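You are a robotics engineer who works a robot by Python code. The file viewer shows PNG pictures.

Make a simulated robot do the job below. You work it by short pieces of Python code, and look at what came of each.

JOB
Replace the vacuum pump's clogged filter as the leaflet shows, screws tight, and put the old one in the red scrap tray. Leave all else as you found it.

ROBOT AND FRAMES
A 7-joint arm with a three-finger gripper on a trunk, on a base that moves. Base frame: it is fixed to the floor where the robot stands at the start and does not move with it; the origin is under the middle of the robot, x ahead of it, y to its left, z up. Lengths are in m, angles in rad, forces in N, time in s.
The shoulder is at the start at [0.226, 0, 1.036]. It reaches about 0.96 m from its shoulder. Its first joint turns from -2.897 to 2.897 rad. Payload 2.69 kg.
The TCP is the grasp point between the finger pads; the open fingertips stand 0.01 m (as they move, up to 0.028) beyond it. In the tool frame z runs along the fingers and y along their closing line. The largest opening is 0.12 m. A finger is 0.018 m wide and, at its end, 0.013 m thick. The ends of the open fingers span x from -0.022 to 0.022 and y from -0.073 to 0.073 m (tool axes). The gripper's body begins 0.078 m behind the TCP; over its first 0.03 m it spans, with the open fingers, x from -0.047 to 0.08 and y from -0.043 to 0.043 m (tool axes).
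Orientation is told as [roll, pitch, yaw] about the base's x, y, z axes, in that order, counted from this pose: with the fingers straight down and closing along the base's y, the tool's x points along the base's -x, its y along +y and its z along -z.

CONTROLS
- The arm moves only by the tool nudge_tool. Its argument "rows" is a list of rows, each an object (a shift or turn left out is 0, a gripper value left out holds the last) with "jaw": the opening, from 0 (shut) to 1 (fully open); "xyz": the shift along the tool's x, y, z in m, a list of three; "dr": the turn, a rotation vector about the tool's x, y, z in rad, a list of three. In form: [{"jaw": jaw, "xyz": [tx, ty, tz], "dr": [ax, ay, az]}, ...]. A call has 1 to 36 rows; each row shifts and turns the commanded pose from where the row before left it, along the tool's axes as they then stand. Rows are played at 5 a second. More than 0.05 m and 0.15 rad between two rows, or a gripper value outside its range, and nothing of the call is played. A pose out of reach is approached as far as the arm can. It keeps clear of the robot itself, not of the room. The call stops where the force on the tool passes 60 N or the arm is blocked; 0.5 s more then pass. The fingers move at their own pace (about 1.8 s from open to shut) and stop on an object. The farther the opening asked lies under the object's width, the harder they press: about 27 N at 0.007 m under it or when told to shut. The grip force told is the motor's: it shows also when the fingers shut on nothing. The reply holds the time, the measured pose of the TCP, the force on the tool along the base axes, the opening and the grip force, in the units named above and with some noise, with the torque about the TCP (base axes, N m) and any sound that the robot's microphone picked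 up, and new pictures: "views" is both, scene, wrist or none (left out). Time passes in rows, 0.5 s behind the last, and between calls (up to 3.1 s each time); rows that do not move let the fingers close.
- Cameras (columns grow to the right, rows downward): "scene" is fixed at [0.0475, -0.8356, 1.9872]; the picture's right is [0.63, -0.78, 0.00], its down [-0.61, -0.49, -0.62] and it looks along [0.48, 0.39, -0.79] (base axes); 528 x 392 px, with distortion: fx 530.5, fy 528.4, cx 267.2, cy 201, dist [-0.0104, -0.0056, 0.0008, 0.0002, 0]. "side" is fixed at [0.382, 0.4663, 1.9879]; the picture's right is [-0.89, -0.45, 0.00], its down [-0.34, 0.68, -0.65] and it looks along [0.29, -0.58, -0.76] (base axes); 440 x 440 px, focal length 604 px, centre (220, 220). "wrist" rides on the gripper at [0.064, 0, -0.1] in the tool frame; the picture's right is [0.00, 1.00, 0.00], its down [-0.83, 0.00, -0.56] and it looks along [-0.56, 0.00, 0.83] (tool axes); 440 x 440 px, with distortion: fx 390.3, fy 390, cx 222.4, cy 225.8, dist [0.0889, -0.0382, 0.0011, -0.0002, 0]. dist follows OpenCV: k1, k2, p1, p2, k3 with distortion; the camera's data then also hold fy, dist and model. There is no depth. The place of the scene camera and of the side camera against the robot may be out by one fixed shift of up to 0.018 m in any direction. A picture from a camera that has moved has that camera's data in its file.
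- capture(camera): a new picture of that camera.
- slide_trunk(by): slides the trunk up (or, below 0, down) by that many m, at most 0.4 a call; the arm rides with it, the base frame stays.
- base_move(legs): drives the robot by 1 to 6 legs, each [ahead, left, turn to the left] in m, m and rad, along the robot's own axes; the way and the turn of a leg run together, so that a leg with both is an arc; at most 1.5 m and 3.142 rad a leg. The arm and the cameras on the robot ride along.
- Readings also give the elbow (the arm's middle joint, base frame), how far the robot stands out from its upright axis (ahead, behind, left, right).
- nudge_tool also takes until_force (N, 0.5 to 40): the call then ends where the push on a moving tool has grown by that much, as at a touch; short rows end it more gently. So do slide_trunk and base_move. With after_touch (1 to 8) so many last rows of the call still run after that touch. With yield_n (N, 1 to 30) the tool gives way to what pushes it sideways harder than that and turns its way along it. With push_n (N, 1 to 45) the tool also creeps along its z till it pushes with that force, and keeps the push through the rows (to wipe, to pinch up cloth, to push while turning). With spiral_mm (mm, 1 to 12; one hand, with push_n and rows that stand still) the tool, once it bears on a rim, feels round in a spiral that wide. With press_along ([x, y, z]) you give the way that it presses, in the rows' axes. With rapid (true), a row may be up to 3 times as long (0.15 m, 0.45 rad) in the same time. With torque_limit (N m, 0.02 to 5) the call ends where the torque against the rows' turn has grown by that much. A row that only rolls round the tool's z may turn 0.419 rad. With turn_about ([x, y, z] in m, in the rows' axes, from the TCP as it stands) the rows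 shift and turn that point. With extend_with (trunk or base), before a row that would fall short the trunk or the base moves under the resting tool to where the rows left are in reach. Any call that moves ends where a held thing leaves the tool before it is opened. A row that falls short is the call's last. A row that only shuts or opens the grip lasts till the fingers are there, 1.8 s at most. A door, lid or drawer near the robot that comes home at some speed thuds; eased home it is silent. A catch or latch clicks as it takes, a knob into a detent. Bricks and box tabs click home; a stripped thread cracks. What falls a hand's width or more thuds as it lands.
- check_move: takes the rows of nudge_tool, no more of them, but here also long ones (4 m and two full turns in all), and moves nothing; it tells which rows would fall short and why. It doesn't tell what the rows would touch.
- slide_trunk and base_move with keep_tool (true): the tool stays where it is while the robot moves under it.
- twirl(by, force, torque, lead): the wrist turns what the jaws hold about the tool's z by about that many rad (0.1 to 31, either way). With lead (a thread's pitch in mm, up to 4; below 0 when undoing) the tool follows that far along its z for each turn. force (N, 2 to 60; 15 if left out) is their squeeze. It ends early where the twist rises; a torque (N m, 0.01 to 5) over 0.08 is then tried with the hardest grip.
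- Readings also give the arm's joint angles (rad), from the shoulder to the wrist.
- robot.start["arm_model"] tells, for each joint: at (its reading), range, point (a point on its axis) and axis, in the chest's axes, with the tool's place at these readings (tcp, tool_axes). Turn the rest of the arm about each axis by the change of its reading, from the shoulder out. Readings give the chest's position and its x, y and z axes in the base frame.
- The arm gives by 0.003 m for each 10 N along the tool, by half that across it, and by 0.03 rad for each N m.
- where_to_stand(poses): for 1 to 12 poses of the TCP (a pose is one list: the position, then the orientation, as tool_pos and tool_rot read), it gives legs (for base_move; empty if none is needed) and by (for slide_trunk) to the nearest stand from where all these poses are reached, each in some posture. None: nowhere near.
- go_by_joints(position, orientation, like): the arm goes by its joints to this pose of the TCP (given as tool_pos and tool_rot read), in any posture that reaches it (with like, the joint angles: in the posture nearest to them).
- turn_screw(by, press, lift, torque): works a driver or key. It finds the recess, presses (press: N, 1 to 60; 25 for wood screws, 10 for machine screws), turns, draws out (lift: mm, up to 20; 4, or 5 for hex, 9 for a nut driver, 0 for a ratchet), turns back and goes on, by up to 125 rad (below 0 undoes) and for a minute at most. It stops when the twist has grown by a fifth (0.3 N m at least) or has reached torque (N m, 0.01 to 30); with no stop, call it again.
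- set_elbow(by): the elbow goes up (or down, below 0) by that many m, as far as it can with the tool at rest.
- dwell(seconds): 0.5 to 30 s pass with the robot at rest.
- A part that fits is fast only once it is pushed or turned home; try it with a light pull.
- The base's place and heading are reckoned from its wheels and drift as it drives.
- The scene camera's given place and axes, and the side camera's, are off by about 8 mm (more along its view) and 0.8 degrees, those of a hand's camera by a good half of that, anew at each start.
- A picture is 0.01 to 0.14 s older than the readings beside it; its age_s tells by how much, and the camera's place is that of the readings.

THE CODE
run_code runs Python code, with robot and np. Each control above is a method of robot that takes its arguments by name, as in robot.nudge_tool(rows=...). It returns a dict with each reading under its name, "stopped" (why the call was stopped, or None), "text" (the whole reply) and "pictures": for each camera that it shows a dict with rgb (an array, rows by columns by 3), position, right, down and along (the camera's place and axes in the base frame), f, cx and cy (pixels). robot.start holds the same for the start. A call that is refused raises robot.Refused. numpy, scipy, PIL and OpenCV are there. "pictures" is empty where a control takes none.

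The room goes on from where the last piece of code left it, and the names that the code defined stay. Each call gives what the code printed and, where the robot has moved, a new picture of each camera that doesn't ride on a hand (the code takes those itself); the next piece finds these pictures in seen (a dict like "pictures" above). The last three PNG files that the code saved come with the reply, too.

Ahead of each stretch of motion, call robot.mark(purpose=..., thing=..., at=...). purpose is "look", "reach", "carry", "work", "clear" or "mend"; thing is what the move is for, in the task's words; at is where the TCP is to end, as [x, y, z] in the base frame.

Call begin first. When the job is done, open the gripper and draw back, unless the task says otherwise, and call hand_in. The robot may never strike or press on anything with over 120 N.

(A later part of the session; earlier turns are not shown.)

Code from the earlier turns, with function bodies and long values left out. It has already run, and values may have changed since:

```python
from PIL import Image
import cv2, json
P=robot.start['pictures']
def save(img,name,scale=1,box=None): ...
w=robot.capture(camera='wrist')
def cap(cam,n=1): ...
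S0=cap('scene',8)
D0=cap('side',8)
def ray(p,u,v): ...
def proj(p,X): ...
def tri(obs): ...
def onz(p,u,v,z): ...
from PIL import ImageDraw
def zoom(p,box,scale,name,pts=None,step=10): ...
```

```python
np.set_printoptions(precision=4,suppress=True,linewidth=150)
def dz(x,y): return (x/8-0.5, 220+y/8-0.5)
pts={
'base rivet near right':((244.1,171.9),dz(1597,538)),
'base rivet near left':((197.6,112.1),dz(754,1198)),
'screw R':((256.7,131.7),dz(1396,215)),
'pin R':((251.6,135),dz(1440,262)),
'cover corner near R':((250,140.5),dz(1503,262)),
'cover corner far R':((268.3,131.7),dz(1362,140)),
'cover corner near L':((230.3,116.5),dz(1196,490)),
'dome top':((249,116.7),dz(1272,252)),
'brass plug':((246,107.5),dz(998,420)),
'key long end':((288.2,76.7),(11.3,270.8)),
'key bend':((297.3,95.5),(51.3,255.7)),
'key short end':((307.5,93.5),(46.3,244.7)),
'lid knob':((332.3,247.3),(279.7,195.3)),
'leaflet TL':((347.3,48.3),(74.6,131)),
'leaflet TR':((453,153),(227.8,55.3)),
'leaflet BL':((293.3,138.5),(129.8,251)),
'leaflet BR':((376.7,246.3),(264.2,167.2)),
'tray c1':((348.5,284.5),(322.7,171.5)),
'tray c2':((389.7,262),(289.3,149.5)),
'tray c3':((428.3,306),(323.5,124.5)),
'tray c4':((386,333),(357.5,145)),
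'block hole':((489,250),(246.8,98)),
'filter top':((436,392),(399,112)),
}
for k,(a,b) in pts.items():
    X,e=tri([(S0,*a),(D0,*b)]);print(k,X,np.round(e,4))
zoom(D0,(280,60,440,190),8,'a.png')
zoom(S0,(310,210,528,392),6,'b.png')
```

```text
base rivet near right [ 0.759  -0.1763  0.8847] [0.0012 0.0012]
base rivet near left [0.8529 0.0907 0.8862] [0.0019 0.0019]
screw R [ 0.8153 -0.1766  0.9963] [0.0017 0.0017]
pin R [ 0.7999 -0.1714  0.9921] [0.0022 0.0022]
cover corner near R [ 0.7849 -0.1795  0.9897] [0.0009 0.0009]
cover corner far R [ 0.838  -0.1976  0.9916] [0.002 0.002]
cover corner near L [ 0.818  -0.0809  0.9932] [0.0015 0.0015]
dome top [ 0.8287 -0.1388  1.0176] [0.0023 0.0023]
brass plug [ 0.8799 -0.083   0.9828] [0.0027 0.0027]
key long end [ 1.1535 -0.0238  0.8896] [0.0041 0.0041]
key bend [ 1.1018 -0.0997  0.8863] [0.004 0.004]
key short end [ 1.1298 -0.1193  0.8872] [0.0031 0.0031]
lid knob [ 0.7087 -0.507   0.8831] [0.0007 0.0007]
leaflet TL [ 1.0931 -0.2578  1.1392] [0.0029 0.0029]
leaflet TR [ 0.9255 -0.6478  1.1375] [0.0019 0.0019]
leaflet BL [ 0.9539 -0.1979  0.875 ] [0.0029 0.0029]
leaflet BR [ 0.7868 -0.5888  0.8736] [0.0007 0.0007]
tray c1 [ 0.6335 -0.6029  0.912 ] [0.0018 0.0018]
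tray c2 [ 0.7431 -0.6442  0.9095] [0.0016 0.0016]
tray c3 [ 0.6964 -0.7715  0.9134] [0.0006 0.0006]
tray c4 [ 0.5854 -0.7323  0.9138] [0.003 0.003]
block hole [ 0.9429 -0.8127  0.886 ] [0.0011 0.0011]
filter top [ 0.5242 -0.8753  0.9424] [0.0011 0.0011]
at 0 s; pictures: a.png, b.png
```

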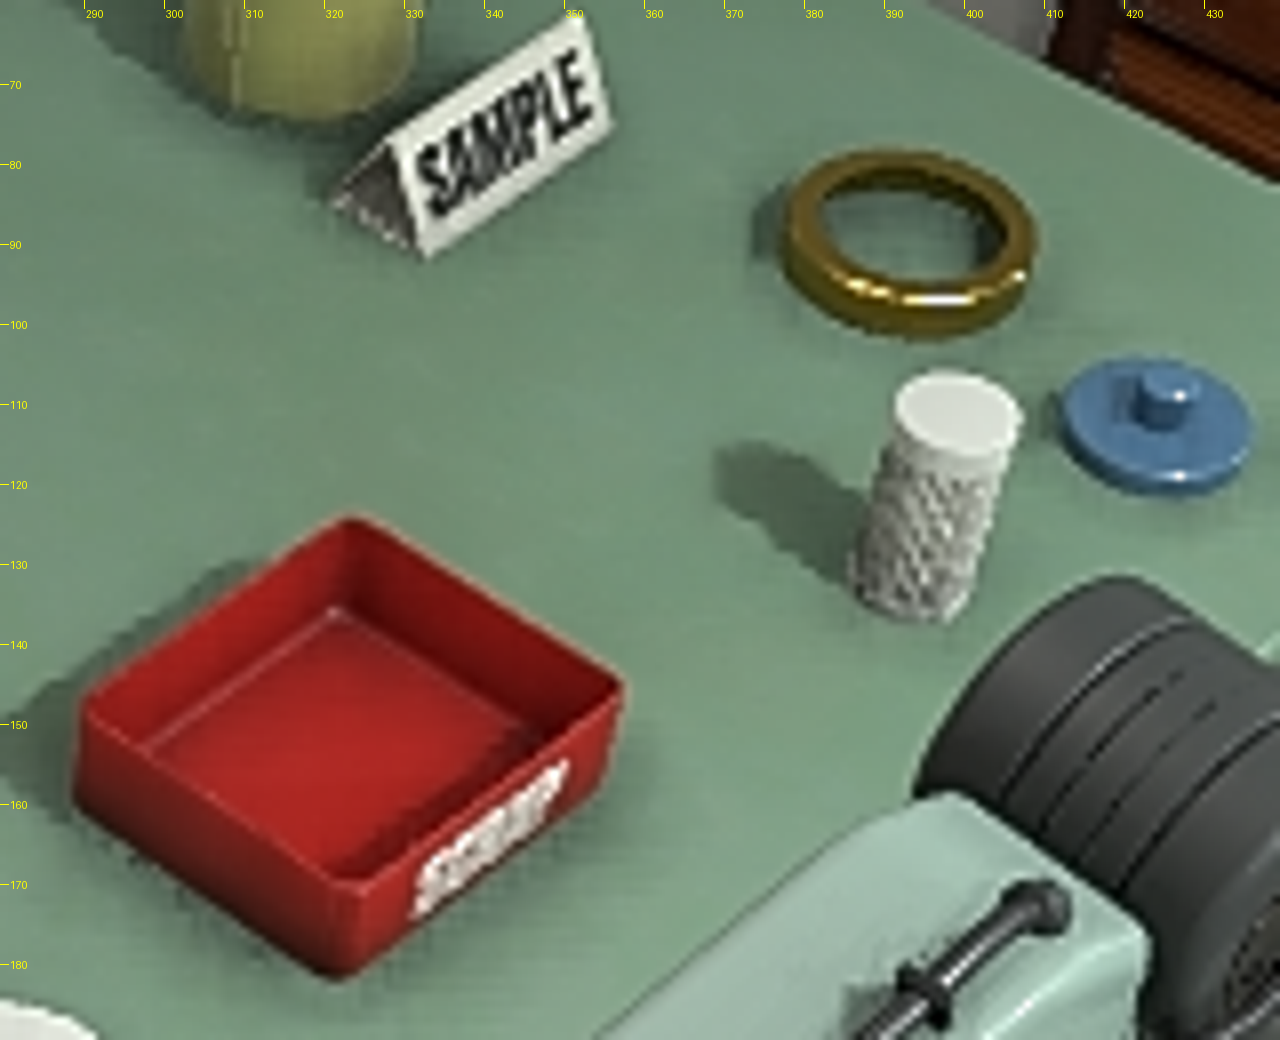

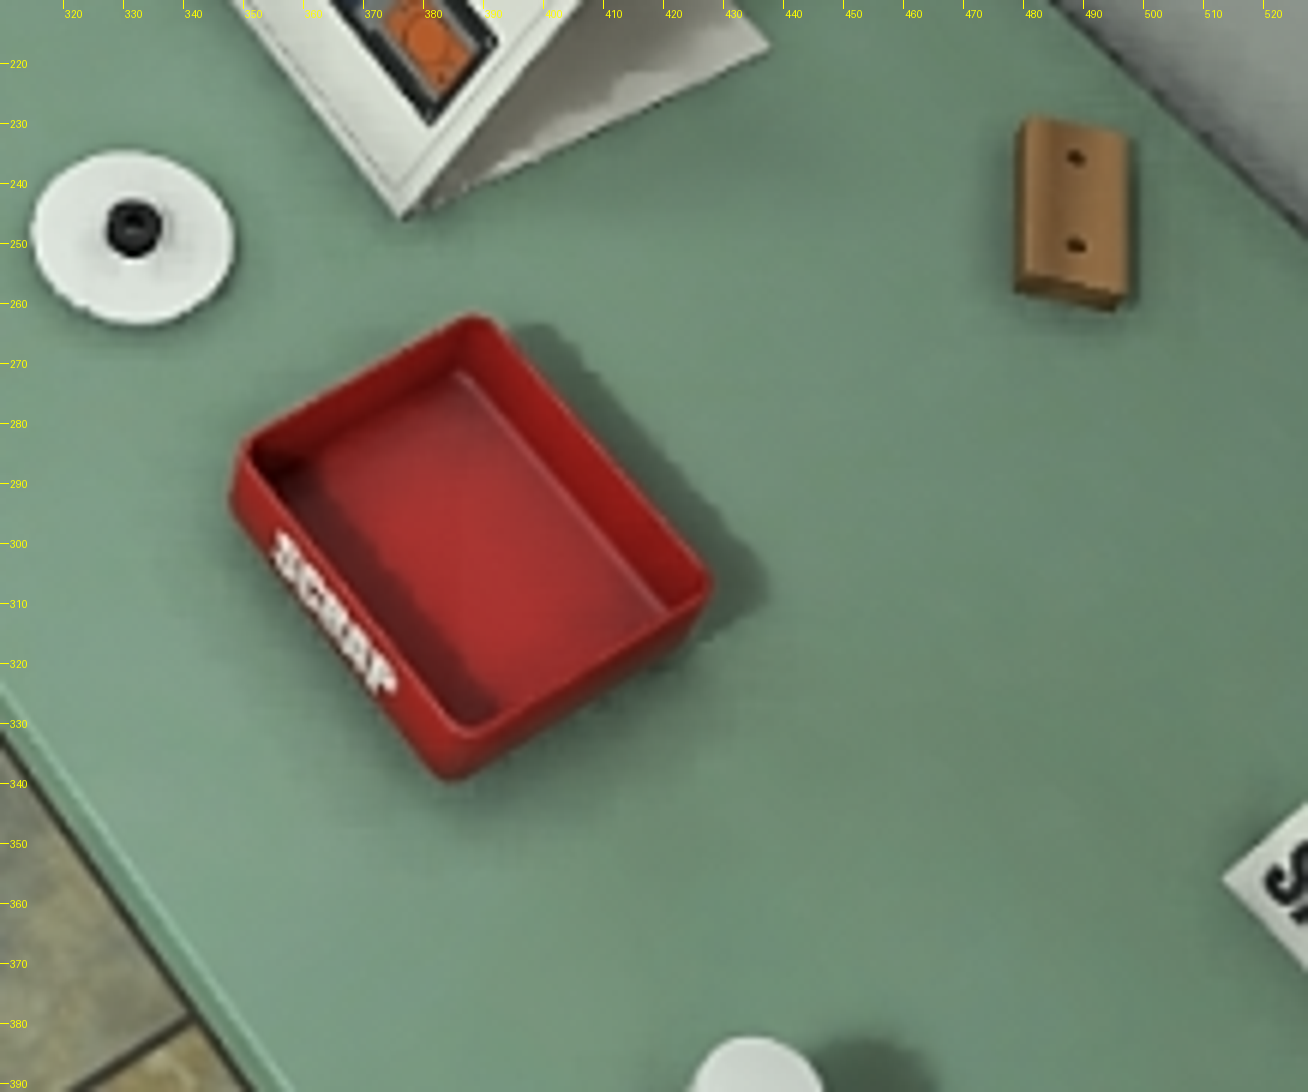

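```python
zt=0.872
for n,(p,u,v) in {'corner':(S0,115.5,51),'edge2':(S0,310,323),'edge3':(S0,358,391),'back corner':(S0,254,1.5),'back2':(S0,527,247),'d edge1':(D0,90,439),'d edge2':(D0,215,330),'far corner':(D0,341,31),'right edge':(D0,439,82),
  'jar base':(S0,192,81),'blk h1':(S0,488.8,235.5),'blk h2':(S0,488.8,250.3),'holder':(S0,264,58),'leaf back':(S0,438,217),'leaf back L':(D0,85.5,203.5),'sample jar':(D0,317,64),'ring':(D0,393,91),'blue':(D0,424,114),'filterbase':(D0,393.5,131.5)}.items():
    print(n,onz(p,u,v,zt if 'blk' not in n else 0.886))
print('tripod foot',onz(S0,72,385,0.0), onz(D0,430,215,0.0), onz(D0,439,232,0.0))
print('tripod ray', ray(S0,0,300), ray(S0,55,362), ray(S0,85,391))
print('table leg foot',onz(S0,172,205,0))
from scipy.spatial.transform import Rotation as Rot
AM=robot.start['arm_model']
Q0=np.array(AM['at']);RNG=np.array(AM['range']);PT=np.array(AM['point']);AX=np.array(AM['axis']);AX/=np.linalg.norm(AX,axis=1)[:,None]
TCP0=np.array(AM['tcp']);TA0=np.array(AM['tool_axes']).T
def fk(q):
    R=np.eye(3);t=np.zeros(3);ps=[];axs=[]
    for i in range(7):
        ps.append(R@PT[i]+t);axs.append(R@AX[i])
        Ri=Rot.from_rotvec(AX[i]*(q[i]-Q0[i])).as_matrix()
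        t=R@(PT[i]-Ri@PT[i])+t;R=R@Ri
    return R@TCP0+t,R@TA0,np.array(ps),np.array(axs)
print(fk(np.zeros(7)))
zoom(D0,(350,170,440,310),9,'a.png')
zoom(S0,(90,150,200,250),11,'b.png')
zoom(S0,(0,260,130,392),8,'c.png')
```

```text
corner [0.9131 0.5391 0.872 ]
edge2 [ 0.5155 -0.5813  0.872 ]
edge3 [ 0.4545 -0.7498  0.872 ]
back corner [1.4521 0.3665 0.872 ]
back2 [ 1.0244 -0.8832  0.872 ]
d edge1 [0.7832 0.2061 0.872 ]
d edge2 [ 0.6812 -0.1022  0.872 ]
far corner [ 0.8205 -1.283   0.872 ]
right edge [ 0.4668 -1.1566  0.872 ]
jar base [0.9625 0.2206 0.872 ]
blk h1 [ 0.9849 -0.7939  0.886 ]
blk h2 [ 0.9432 -0.8129  0.886 ]
holder [1.2044 0.1152 0.872 ]
leaf back [ 0.9681 -0.6647  0.872 ]
leaf back L [ 1.1295 -0.274   0.872 ]
sample jar [ 0.8257 -1.0764  0.872 ]
ring [ 0.5775 -1.0522  0.872 ]
blue [ 0.4691 -0.99    0.872 ]
filterbase [ 0.5251 -0.8784  0.872 ]
tripod foot [0.1165 0.1619 0.    ] [ 0.3408 -1.4717  0.    ] [ 0.2829 -1.3945  0.    ]
tripod ray (array([ 0.0475, -0.8356,  1.9872]), array([ 0.0417,  0.6062, -0.7942])) (array([ 0.0475, -0.8356,  1.9872]), array([ 0.0368,  0.4907, -0.8706])) (array([ 0.0475, -0.8356,  1.9872]), array([ 0.0388,  0.428 , -0.903 ]))
table leg foot [0.9585 0.4824 0.    ]
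(array([ 0.0998,  0.    , -0.9554]), array([[-1.    ,  0.0001, -0.0001],
       [ 0.0001,  1.    , -0.    ],
       [ 0.0001, -0.    , -1.    ]]), array([[ 0.1   ,  0.    ,  0.1   ],
       [ 0.1   ,  0.    ,  0.    ],
       [ 0.1   ,  0.    , -0.108 ],
       [ 0.1353,  0.    , -0.36  ],
       [ 0.1   ,  0.0001, -0.4752],
       [ 0.0999,  0.0001, -0.72  ],
       [ 0.0998,  0.    , -0.79  ]]), array([[ 0.    ,  0.    , -1.    ],
       [-0.    , -1.    ,  0.    ],
       [ 0.    ,  0.    , -1.    ],
       [ 0.    , -1.    ,  0.0001],
       [ 0.    , -0.0001, -1.    ],
       [-0.0001, -1.    ,  0.0001],
       [-0.0001, -0.    , -1.    ]]))
at 0 s; pictures: a.png, b.png, c.png
```

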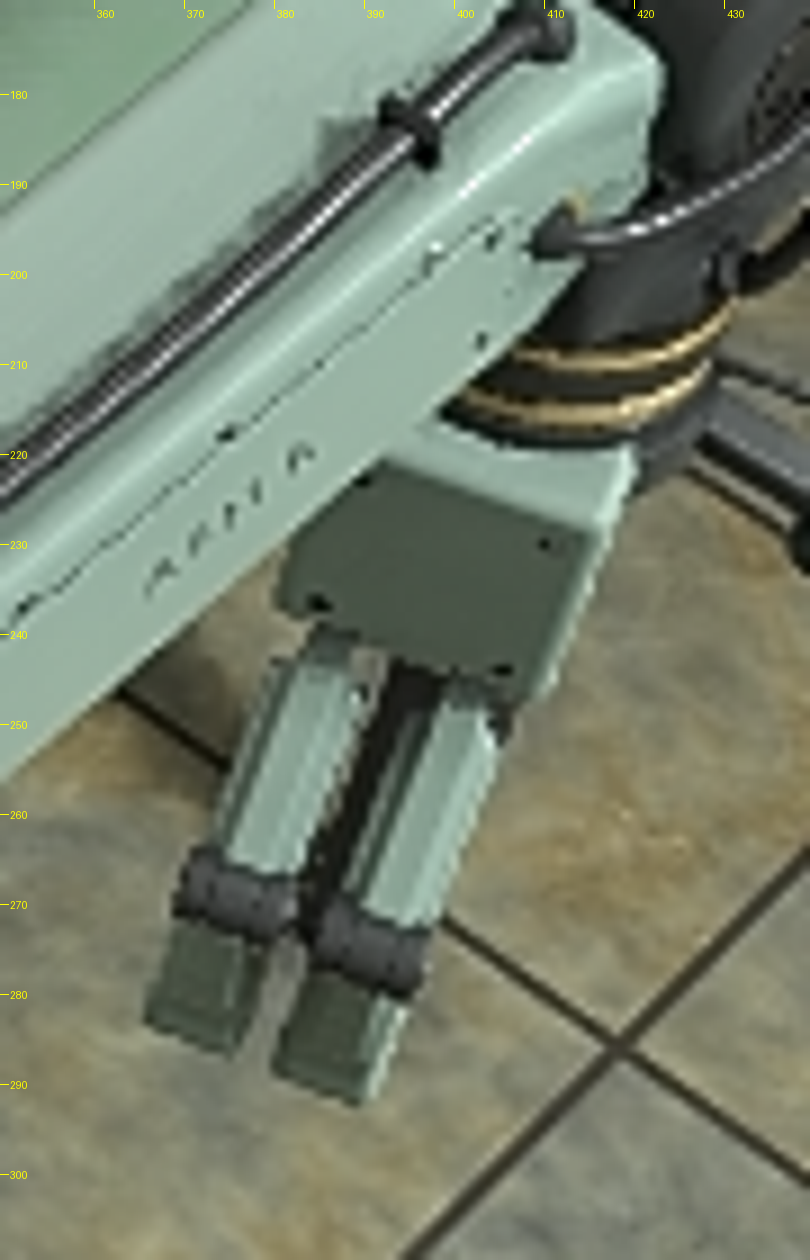

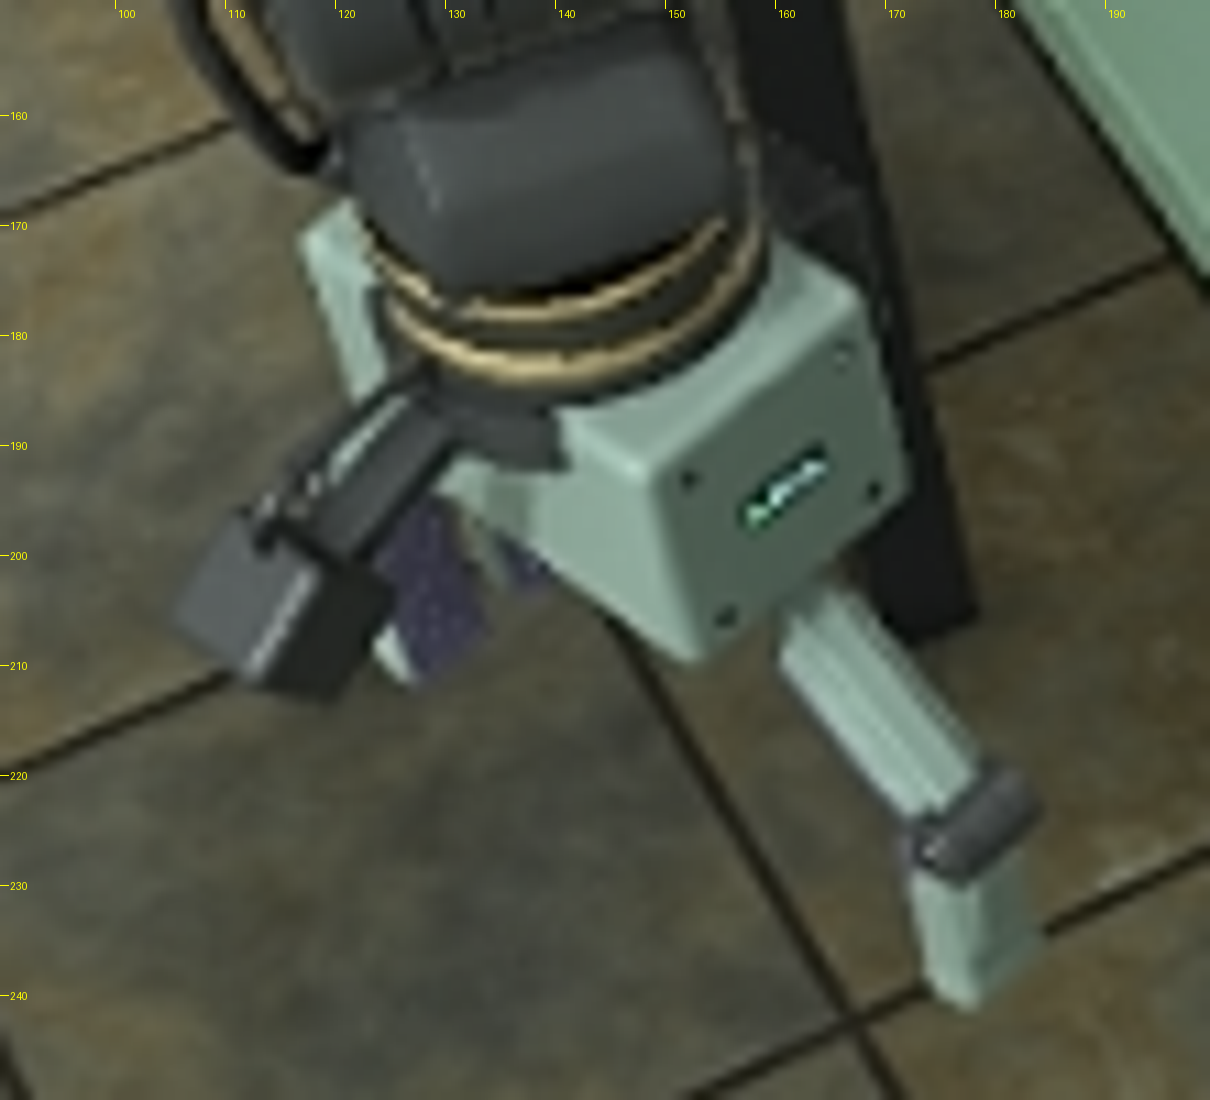

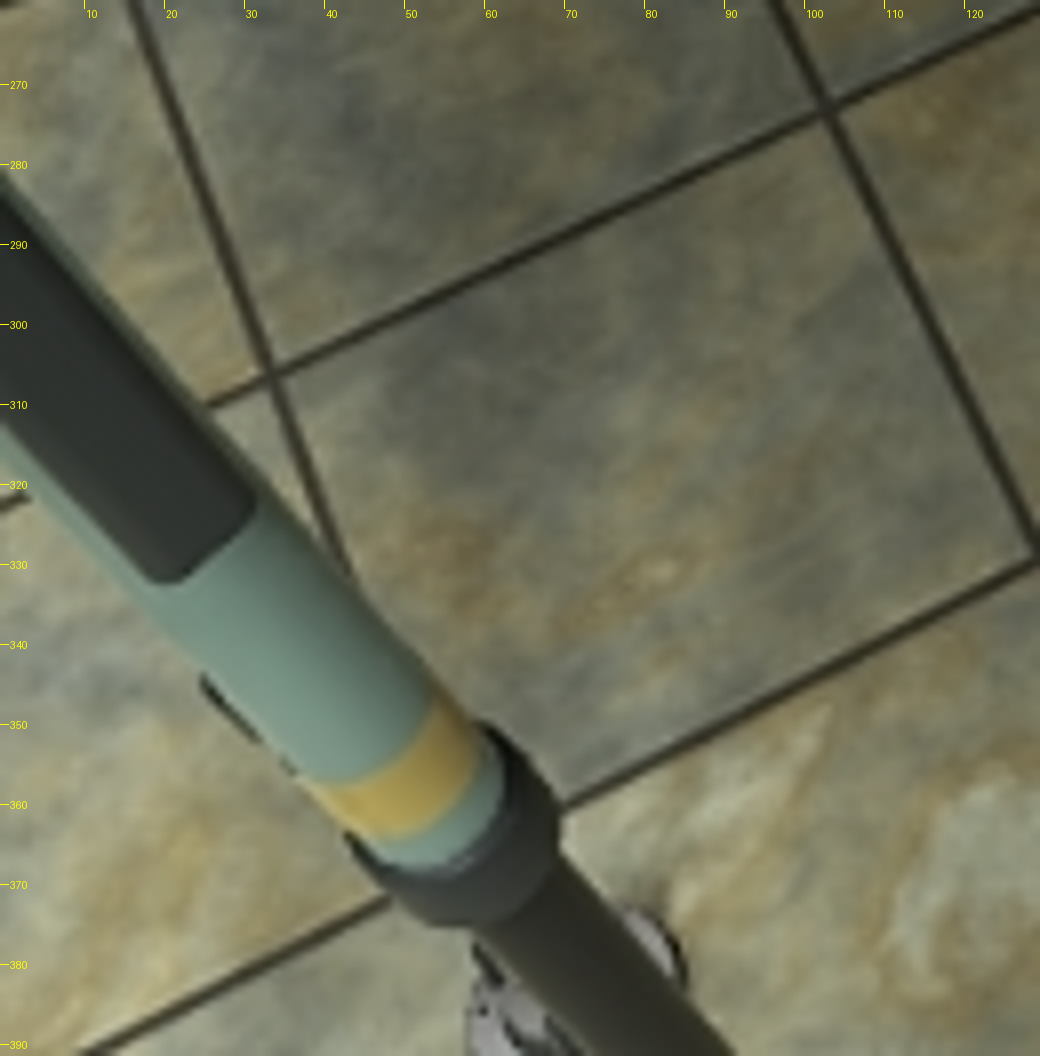

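```python
from scipy.optimize import least_squares
TH=-0.3425
U=np.array([np.cos(TH),np.sin(TH),0]);V=np.array([-np.sin(TH),np.cos(TH),0]);Z=np.array([0,0,1.])
def uv(u,v,z): return U*u+V*v+Z*z
def touv(X): X=np.array(X);return np.array([X@U,X@V,X[2]])
RD=np.diag([-1.,1,-1])
def Rrpy(rpy): return Rot.from_euler('xyz',rpy).as_matrix()@RD
def rpyR(R): return Rot.from_matrix(R@RD.T).as_euler('xyz')
def Ryaw(a): return Rrpy([0,0,a])
def Rz(a): return Rot.from_rotvec([0,0,a]).as_matrix()
def Rhor(az,pitch=0.):
    z=np.array([np.cos(az)*np.cos(pitch),np.sin(az)*np.cos(pitch),-np.sin(pitch)]);y=np.array([-np.sin(az),np.cos(az),0]);x=np.cross(y,z)
    if x[2]<0: x,y=-x,-y
    return np.stack([x,y,z],1)
def ik(p,R,chest,head,q0,w=0.01):
    pc=Rz(-head)@(p-chest);Rc=Rz(-head)@R
    def f(q):
        t,Rq,_,_=fk(q)
        return np.r_[(t-pc)*10,Rot.from_matrix(Rq@Rc.T).as_rotvec()*3,w*(q-q0)]
    s=least_squares(f,np.clip(q0,RNG[:,0]+1e-3,RNG[:,1]-1e-3),bounds=(RNG[:,0],RNG[:,1]),max_nfev=60)
    return s.x,np.linalg.norm(s.fun[:6])
print(Ryaw(0),Rhor(0))
for us,vs in [(0.57,-0.08),(0.585,-0.1)]:
    chest=uv(us-0.1,vs,1.0364)
    print('stand',us,vs)
    T={'key':(np.array([1.12,-0.073,0.905]),Ryaw(0.977)),
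       'screwL':(uv(0.827,0.188,1.08),Ryaw(TH)),'screwR':(uv(0.827,0.108,1.08),Ryaw(TH)),
       'block':(uv(1.162,-0.449,0.99),Ryaw(TH)),'filter':(uv(0.789,-0.65,0.94),Ryaw(TH-0.8)),'tray':(uv(0.858,-0.425,0.95),Ryaw(TH-0.5))}
    for th in (0,-15,-30,-45,-60,-75):
        R=Rhor(TH+np.radians(th));T['horL%d'%th]=(uv(0.827,0.188,1.06)-0.02*R[:,2],R)
        T['horR%d'%th]=(uv(0.827,0.108,1.06)-0.02*R[:,2],R)
    for k,(p,R) in T.items():
        best=None
        for s in range(4):
            q0=Q0.copy()
            if s==1:q0[6]=0
            if s==2:q0[0]=-1.5;q0[6]=0
            if s==3:q0[0]=-2.;q0[4]=-1.5;q0[6]=2
            q,e=ik(p,R,chest,TH,q0)
            if best is None or e<best[1]-1e-3:best=(q,e)
        q,e=best
        print(k,np.round(q,2),round(e,4),'elbow',np.round(touv(Rz(TH)@fk(q)[2][3]+chest),3))
poses=[list(np.round(np.r_[p,rpyR(R)],3)) for k,(p,R) in T.items() if not k.startswith('hor')]
print(robot.where_to_stand(poses=poses))
```

```text
[[-1.  0.  0.]
 [ 0.  1.  0.]
 [ 0.  0. -1.]] [[ 0.  0.  1.]
 [-0. -1.  0.]
 [ 1. -0. -0.]]
stand 0.57 -0.08
key [-1.22  1.75  1.55  1.11 -1.72 -1.67 -1.23] 0.0001 elbow [0.726 0.24  1.1  ]
screwL [-1.82  1.83  0.96  1.94 -2.08 -2.01 -0.32] 0.0001 elbow [0.515 0.26  1.148]
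screwR [-1.71  1.81  0.87  2.09 -2.18 -2.01 -0.6 ] 0.0001 elbow [0.549 0.264 1.145]
block [ 0.4   1.84  1.59  0.29 -1.67 -1.82 -0.71] 0.0021 elbow [ 0.875 -0.249  1.132]
filter [ 0.57  1.8   1.5   1.24 -1.77 -1.71 -1.03] 0.0001 elbow [ 0.847 -0.297  1.12 ]
tray [-0.12  1.81  1.34  1.91 -1.87 -1.7  -1.34] 0.0 elbow [ 0.92  -0.073  1.129]
horL0 [-2.85  2.16  1.66  2.57  1.97 -0.65 -0.57] 0.0244 elbow [0.293 0.041 1.235]
horR0 [-2.86  1.8   1.51  2.57  2.67 -0.45 -1.25] 0.6501 elbow [0.244 0.052 1.12 ]
horL-15 [-1.44  0.46 -0.11  2.37 -1.77 -1.69 -2.85] 0.0001 elbow [0.591 0.109 0.729]
horR-15 [-1.76  0.39  0.24  2.57 -1.83 -1.53 -2.93] 0.1331 elbow [0.547 0.088 0.717]
horL-30 [-1.52  0.54  0.04  2.17 -1.98 -1.73 -2.74] 0.0001 elbow [0.583 0.136 0.747]
horR-30 [-1.43  0.43 -0.03  2.42 -1.96 -1.69 -2.88] 0.0001 elbow [0.595 0.101 0.724]
horL-45 [-1.58  0.65  0.22  1.97 -2.18 -1.78 -2.63] 0.0001 elbow [0.574 0.165 0.77 ]
horR-45 [-1.48  0.52  0.13  2.24 -2.14 -1.73 -2.78] 0.0001 elbow [0.593 0.127 0.741]
horL-60 [-1.63  0.77  0.42  1.79 -2.38 -1.84 -2.51] 0.0001 elbow [0.567 0.194 0.801]
horR-60 [-1.54  0.62  0.32  2.06 -2.32 -1.77 -2.66] 0.0001 elbow [0.589 0.156 0.763]
horL-75 [-1.63  0.91  0.6   1.61 -2.57 -1.94 -2.38] 0.0001 elbow [0.571 0.222 0.838]
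horR-75 [-1.59  0.75  0.54  1.9  -2.51 -1.82 -2.52] 0.0001 elbow [0.583 0.187 0.793]
stand 0.585 -0.1
key [-1.25  1.75  1.55  1.11 -1.72 -1.67 -1.19] 0.0001 elbow [0.73  0.225 1.1  ]
screwL [-1.88  1.83  0.97  1.93 -2.07 -2.01 -0.25] 0.0001 elbow [0.51  0.236 1.148]
screwR [-1.79  1.81  0.88  2.08 -2.18 -2.01 -0.52] 0.0001 elbow [0.537 0.242 1.145]
block [ 0.18  1.85  1.54  0.7  -1.73 -1.8  -0.9 ] 0.0003 elbow [ 0.919 -0.196  1.137]
filter [ 0.51  1.8   1.48  1.37 -1.78 -1.7  -1.1 ] 0.0001 elbow [ 0.872 -0.302  1.122]
tray [-0.17  1.8   1.32  1.99 -1.89 -1.7  -1.38] 0.0 elbow [ 0.934 -0.076  1.128]
horL0 [-2.86  2.16  1.69  2.51  2.05 -0.69 -0.65] 0.0037 elbow [0.306 0.017 1.234]
horR0 [-2.86  2.16  1.68  2.57  2.12 -0.73 -0.67] 0.5043 elbow [0.306 0.017 1.234]
horL-15 [-1.48  0.48 -0.11  2.31 -1.81 -1.71 -2.82] 0.0001 elbow [0.599 0.098 0.734]
horR-15 [-1.42  0.38 -0.17  2.56 -1.83 -1.69 -2.96] 0.0001 elbow [0.604 0.066 0.716]
horL-30 [-1.56  0.57  0.04  2.11 -2.01 -1.76 -2.72] 0.0001 elbow [0.589 0.125 0.753]
horR-30 [-1.47  0.46 -0.04  2.37 -2.01 -1.72 -2.86] 0.0001 elbow [0.602 0.09  0.729]
horL-45 [-1.62  0.68  0.23  1.91 -2.21 -1.81 -2.61] 0.0001 elbow [0.579 0.153 0.778]
horR-45 [-1.53  0.54  0.13  2.18 -2.18 -1.76 -2.76] 0.0001 elbow [0.599 0.115 0.746]
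horL-60 [-1.67  0.8   0.42  1.72 -2.41 -1.88 -2.48] 0.0001 elbow [0.573 0.181 0.809]
horR-60 [-1.58  0.64  0.32  2.01 -2.36 -1.81 -2.65] 0.0001 elbow [0.594 0.143 0.768]
horL-75 [-1.66  0.93  0.6   1.55 -2.6  -1.98 -2.37] 0.0 elbow [0.578 0.208 0.846]
horR-75 [-1.62  0.77  0.53  1.86 -2.55 -1.86 -2.52] 0.0001 elbow [0.589 0.173 0.799]
{'stopped': None, 'text': 'legs: [[0.45, -0.3, 0.0], [0.0, 0.0, -0.262]]\nby: 0.0', 'legs': [[0.45, -0.3, 0.0], [0.0, 0.0, -0.262]], 'by': 0.0, 'pictures': {}}
at 0 s; pictures: scene, side
```

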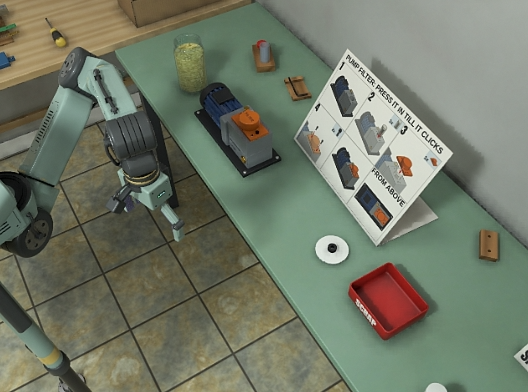

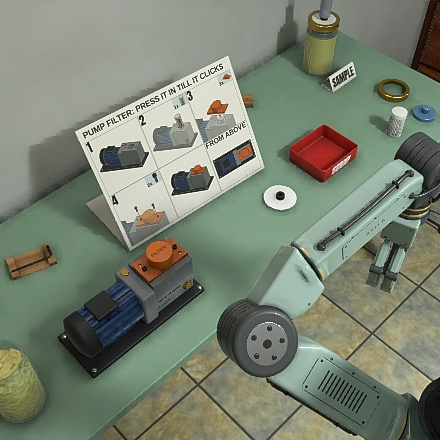

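```python
LOG=[]
ST={}
def upd(r,show=True):
    global ST
    ST=r;LOG.append({k:v for k,v in r.items() if k!='pictures'})
    if show: print(r['text'])
    return r
def cur(): return np.array(ST['tool_pos']),Rrpy(ST['tool_rot'])
robot.mark(purpose='reach',thing='hex key',at=[0.707,-0.557,1.10])
r=upd(robot.base_move(legs=[[0.305,-0.30,0.0]]))
W1=cap('wrist',3)
save(W1['rgb'],'a.png',2)
```

```text
clock: 3.0
tool_pos: [0.7029, -0.5633, 1.1025]
tool_rot: [0.001, 0.001, 0.002]
wrist_force: [0.4, -0.8, 0.0]
ft_torque: [-0.01, 0.02, 0.01]
gripper_width: 0.1201
grasp_force: 0.0
joint angles: [-0.283, 2.065, 0.939, 2.039, -2.318, -1.824, -2.021]
elbow: [0.8302, -0.2446, 1.225]
trunk travel left (down, up): [-0.613, 0.0]
robot x, y, heading: [0.2979, -0.3027, 0.004]
stands out: [0.606, 0.306, 0.306, 0.343]
chest position: [0.4261, -0.3014, 1.0359]
chest axes: [[1.0, 0.0027, 0.0005], [-0.0027, 1.0, -0.0003], [-0.0005, 0.0003, 1.0]]
at 3 s; pictures: scene, side, a.png
```

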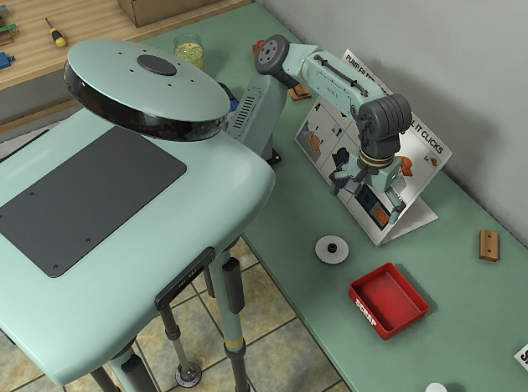

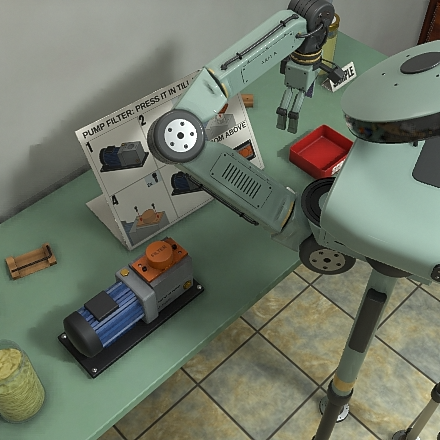

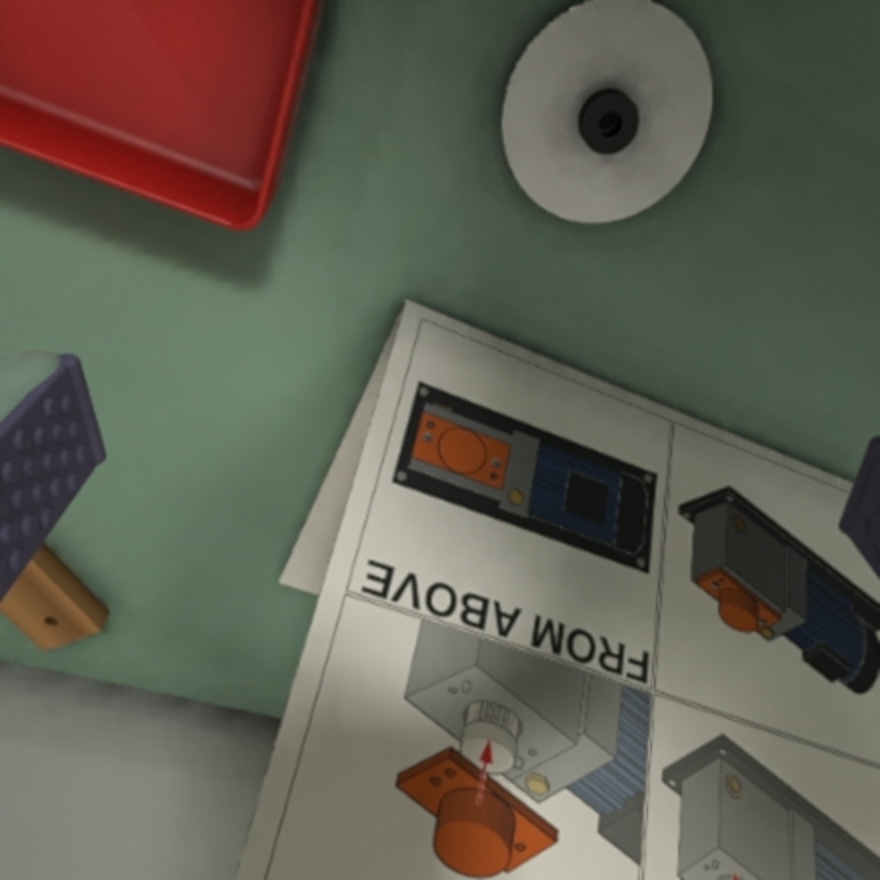

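```python
W1=cap('wrist',8)
save(np.ascontiguousarray(W1['rgb'][::-1,::-1]),'a.png',5,(0,0,280,280))
zoom(W1,(0,260,70,340),12,'b.png')
print(onz(W1,25.3,310,0.886), onz(W1,304,60,0.883), onz(W1,203,150,0.872))
```

```text
[ 0.9648 -0.7797  0.886 ] [ 0.7005 -0.5001  0.883 ] [ 0.7777 -0.579   0.872 ]
at 3 s; pictures: a.png, b.png
```

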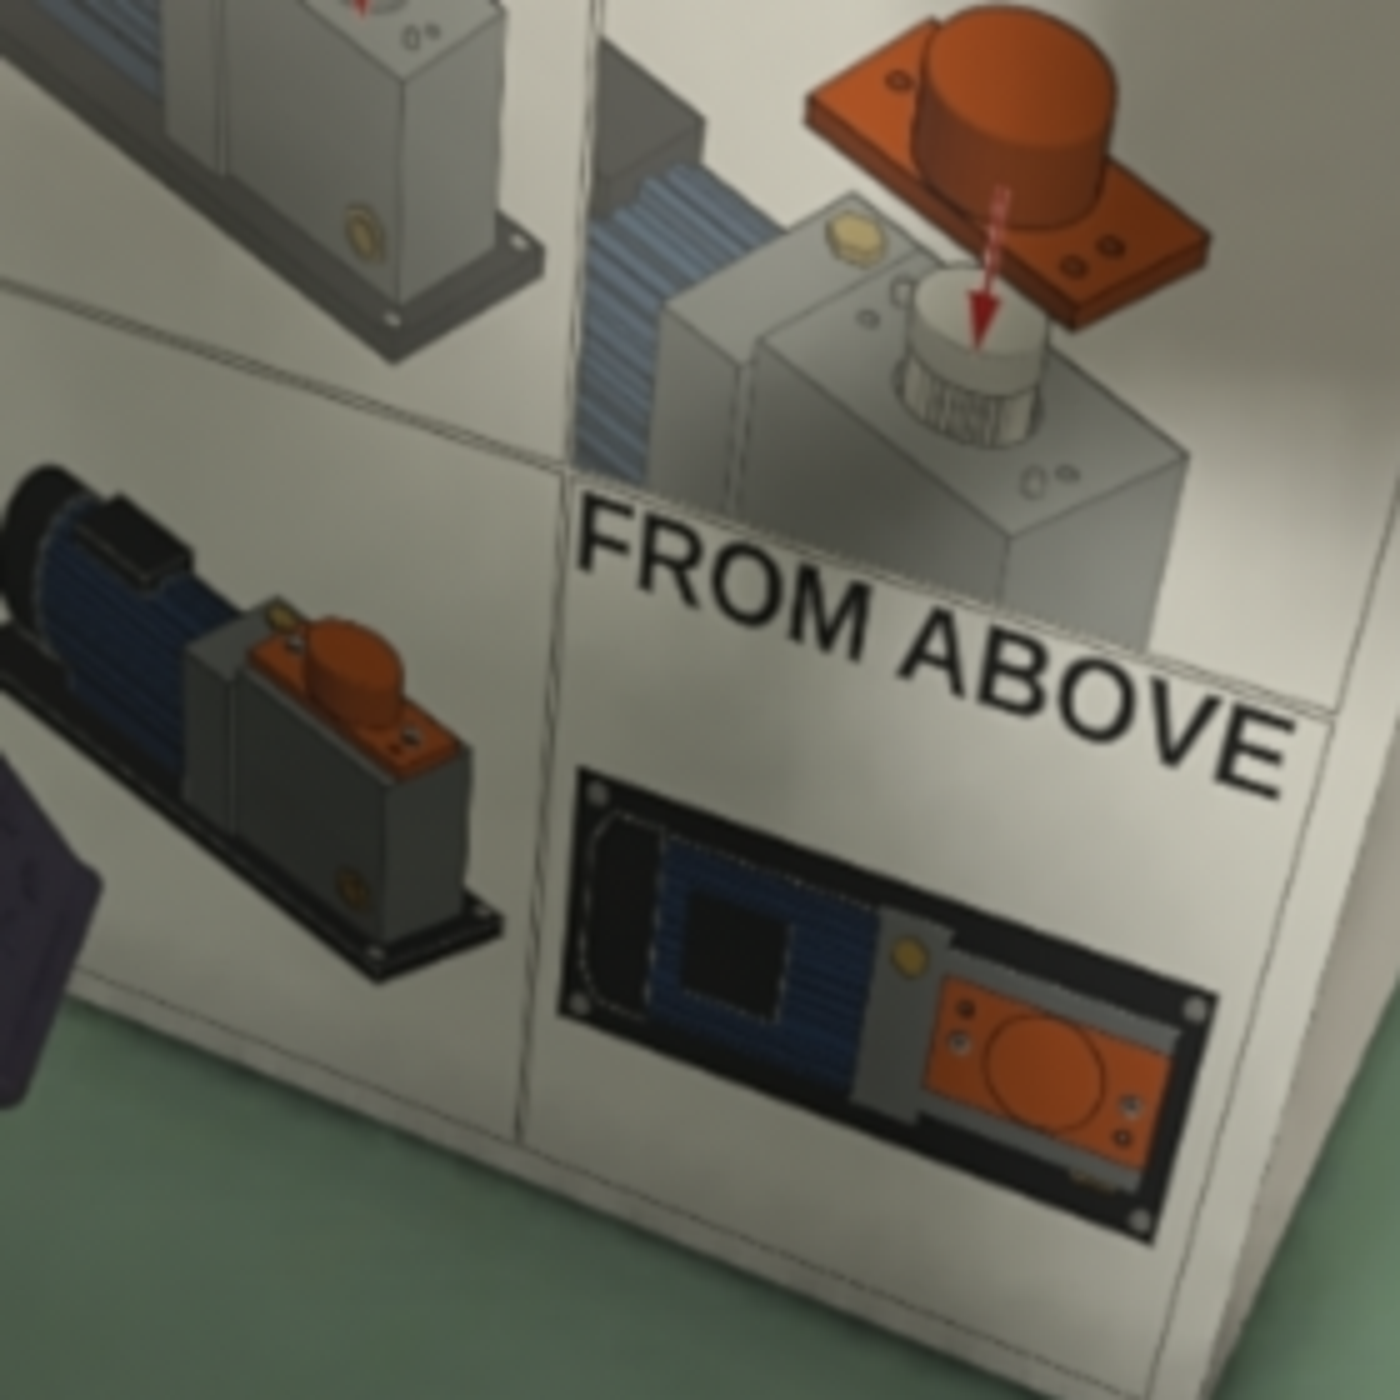

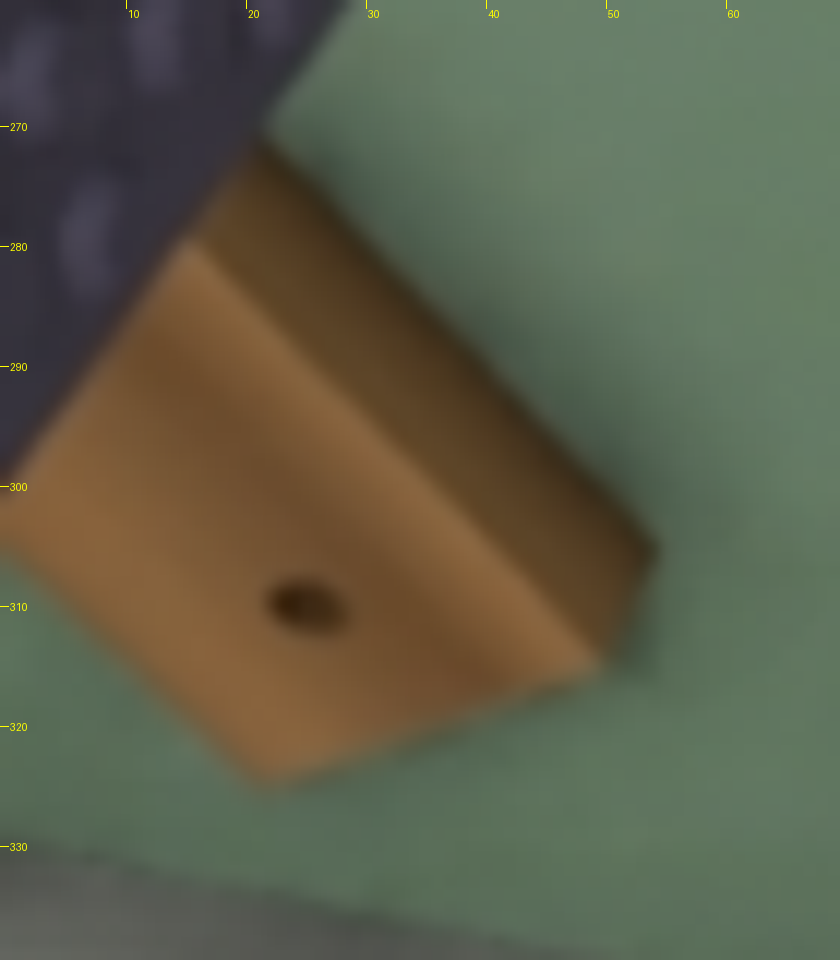

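```python
from scipy.interpolate import CubicSpline, PchipInterpolator
from scipy.spatial.transform import RotationSpline
def poses_path(p0,R0,way,vmax=0.04,wmax=0.12,ease=True,minrows=1):
    """way: list of (p,R). returns list of (p,R,s) sampled smooth"""
    Ps=[np.array(p0,float)]+[np.array(w[0],float) for w in way];Rs=[R0]+[w[1] for w in way]
    t=[0]
    for i in range(1,len(Ps)):
        a=np.linalg.norm(Rot.from_matrix(Rs[i]@Rs[i-1].T).as_rotvec())
        t.append(t[-1]+max(np.linalg.norm(Ps[i]-Ps[i-1])/vmax,a/wmax,1e-3))
    t=np.array(t)
    fp=PchipInterpolator(t,np.array(Ps))
    if len(Ps)==2:
        rv=Rot.from_matrix(Rs[1]@Rs[0].T).as_rotvec()
        fr=lambda s:Rot.from_rotvec(np.outer(np.atleast_1d(s)/t[-1],rv))*Rot.from_matrix(Rs[0])
    else:
        RV=[np.zeros(3)]
        for i in range(1,len(Rs)): RV.append(Rot.from_matrix(Rs[i]@Rs[i-1].T).as_rotvec())
        def fr(s):
            s=np.atleast_1d(s);out=[]
            for x in s:
                i=min(max(np.searchsorted(t,x),1),len(t)-1)
                out.append(Rot.from_rotvec(RV[i]*(x-t[i-1])/(t[i]-t[i-1])).as_matrix()@Rs[i-1])
            return Rot.from_matrix(np.array(out))
    ss=np.linspace(0,t[-1],400);pp=fp(ss);rr=fr(ss)
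    d=np.maximum(np.linalg.norm(np.diff(pp,axis=0),axis=1)/vmax,(rr[1:]*rr[:-1].inv()).magnitude()/wmax)
    L=np.r_[0,np.cumsum(d+1e-9)]
    n=max(minrows,int(np.ceil(L[-1]+(1.0 if ease and L[-1]>1.5 else 0))))
    w=np.ones(n)
    if ease and n>2: w[0]=.5;w[-1]=.5
    sl=np.cumsum(w)/w.sum()*L[-1]
    s=np.interp(sl,L,ss)
    return [(fp(x),fr(x)[0].as_matrix()) for x in s]
def to_rows(p0,R0,poses,jaw=None):
    rows=[];p=np.array(p0,float);R=R0
    for i,(pn,Rn) in enumerate(poses):
        row={'xyz':[float(x) for x in R.T@(pn-p)],'dr':[float(x) for x in Rot.from_matrix(R.T@Rn).as_rotvec()]}
        if jaw is not None:
            j=jaw[i] if hasattr(jaw,'__len__') else jaw
            if j is not None: row['jaw']=float(j)
        rows.append(row);p=pn;R=Rn
    return rows
def chk(way,start=None):
    p0,R0=start or cur()
    r=robot.check_move(rows=to_rows(p0,R0,way));print(r['text']);return r
def chest(): 
    ax=np.array(ST['chest axes']);return np.array(ST['chest position']),np.arctan2(ax[0][1],ax[0][0])
OFF=np.array([-0.009,0.008,0])
dome=np.array([0.8287,-0.1388,1.0176])+OFF
lookP=(np.array([dome[0]-0.005,dome[1],1.07]),Ryaw(0.2))
mid=(np.array([0.83,-0.38,1.10]),Ryaw(0.1))
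keyP=(np.array([1.112,-0.065,0.98]),Ryaw(0.977))
chk([mid,lookP])
chk([mid,lookP,(np.array([0.98,-0.06,1.06]),Ryaw(0.6)),keyP])
for th in (0,-30,-60,30):
    R=Rhor(TH+np.radians(th));print(th);chk([mid,lookP,(np.array([0.98,-0.06,1.06]),Ryaw(0.6)),(uv(0.818,0.193,1.07)-0.02*R[:,2],R)])
S1=seen['scene'];D1=seen['side']
save(S1['rgb'],'a.png',2.5);save(D1['rgb'],'b.png',2.5)
```

```text
every row is in reach
every row is in reach
0
would fall short: row 4 (row 4: the arm would meet the robot's body; short by 0.036 m and 0.541 rad; another posture of the arm reaches the last pose; with extend_with the robot looks for a place from which the rows are in reach)
-30
every row is in reach
-60
every row is in reach
30
would fall short: row 4 (row 4: the arm would meet the robot's body; short by 0.056 m and 0.96 rad; the last pose is in reach with the trunk moved by -0.2 m; with extend_with the robot looks for a place from which the rows are in reach)
at 3 s; pictures: scene, side, a.png, b.png
```

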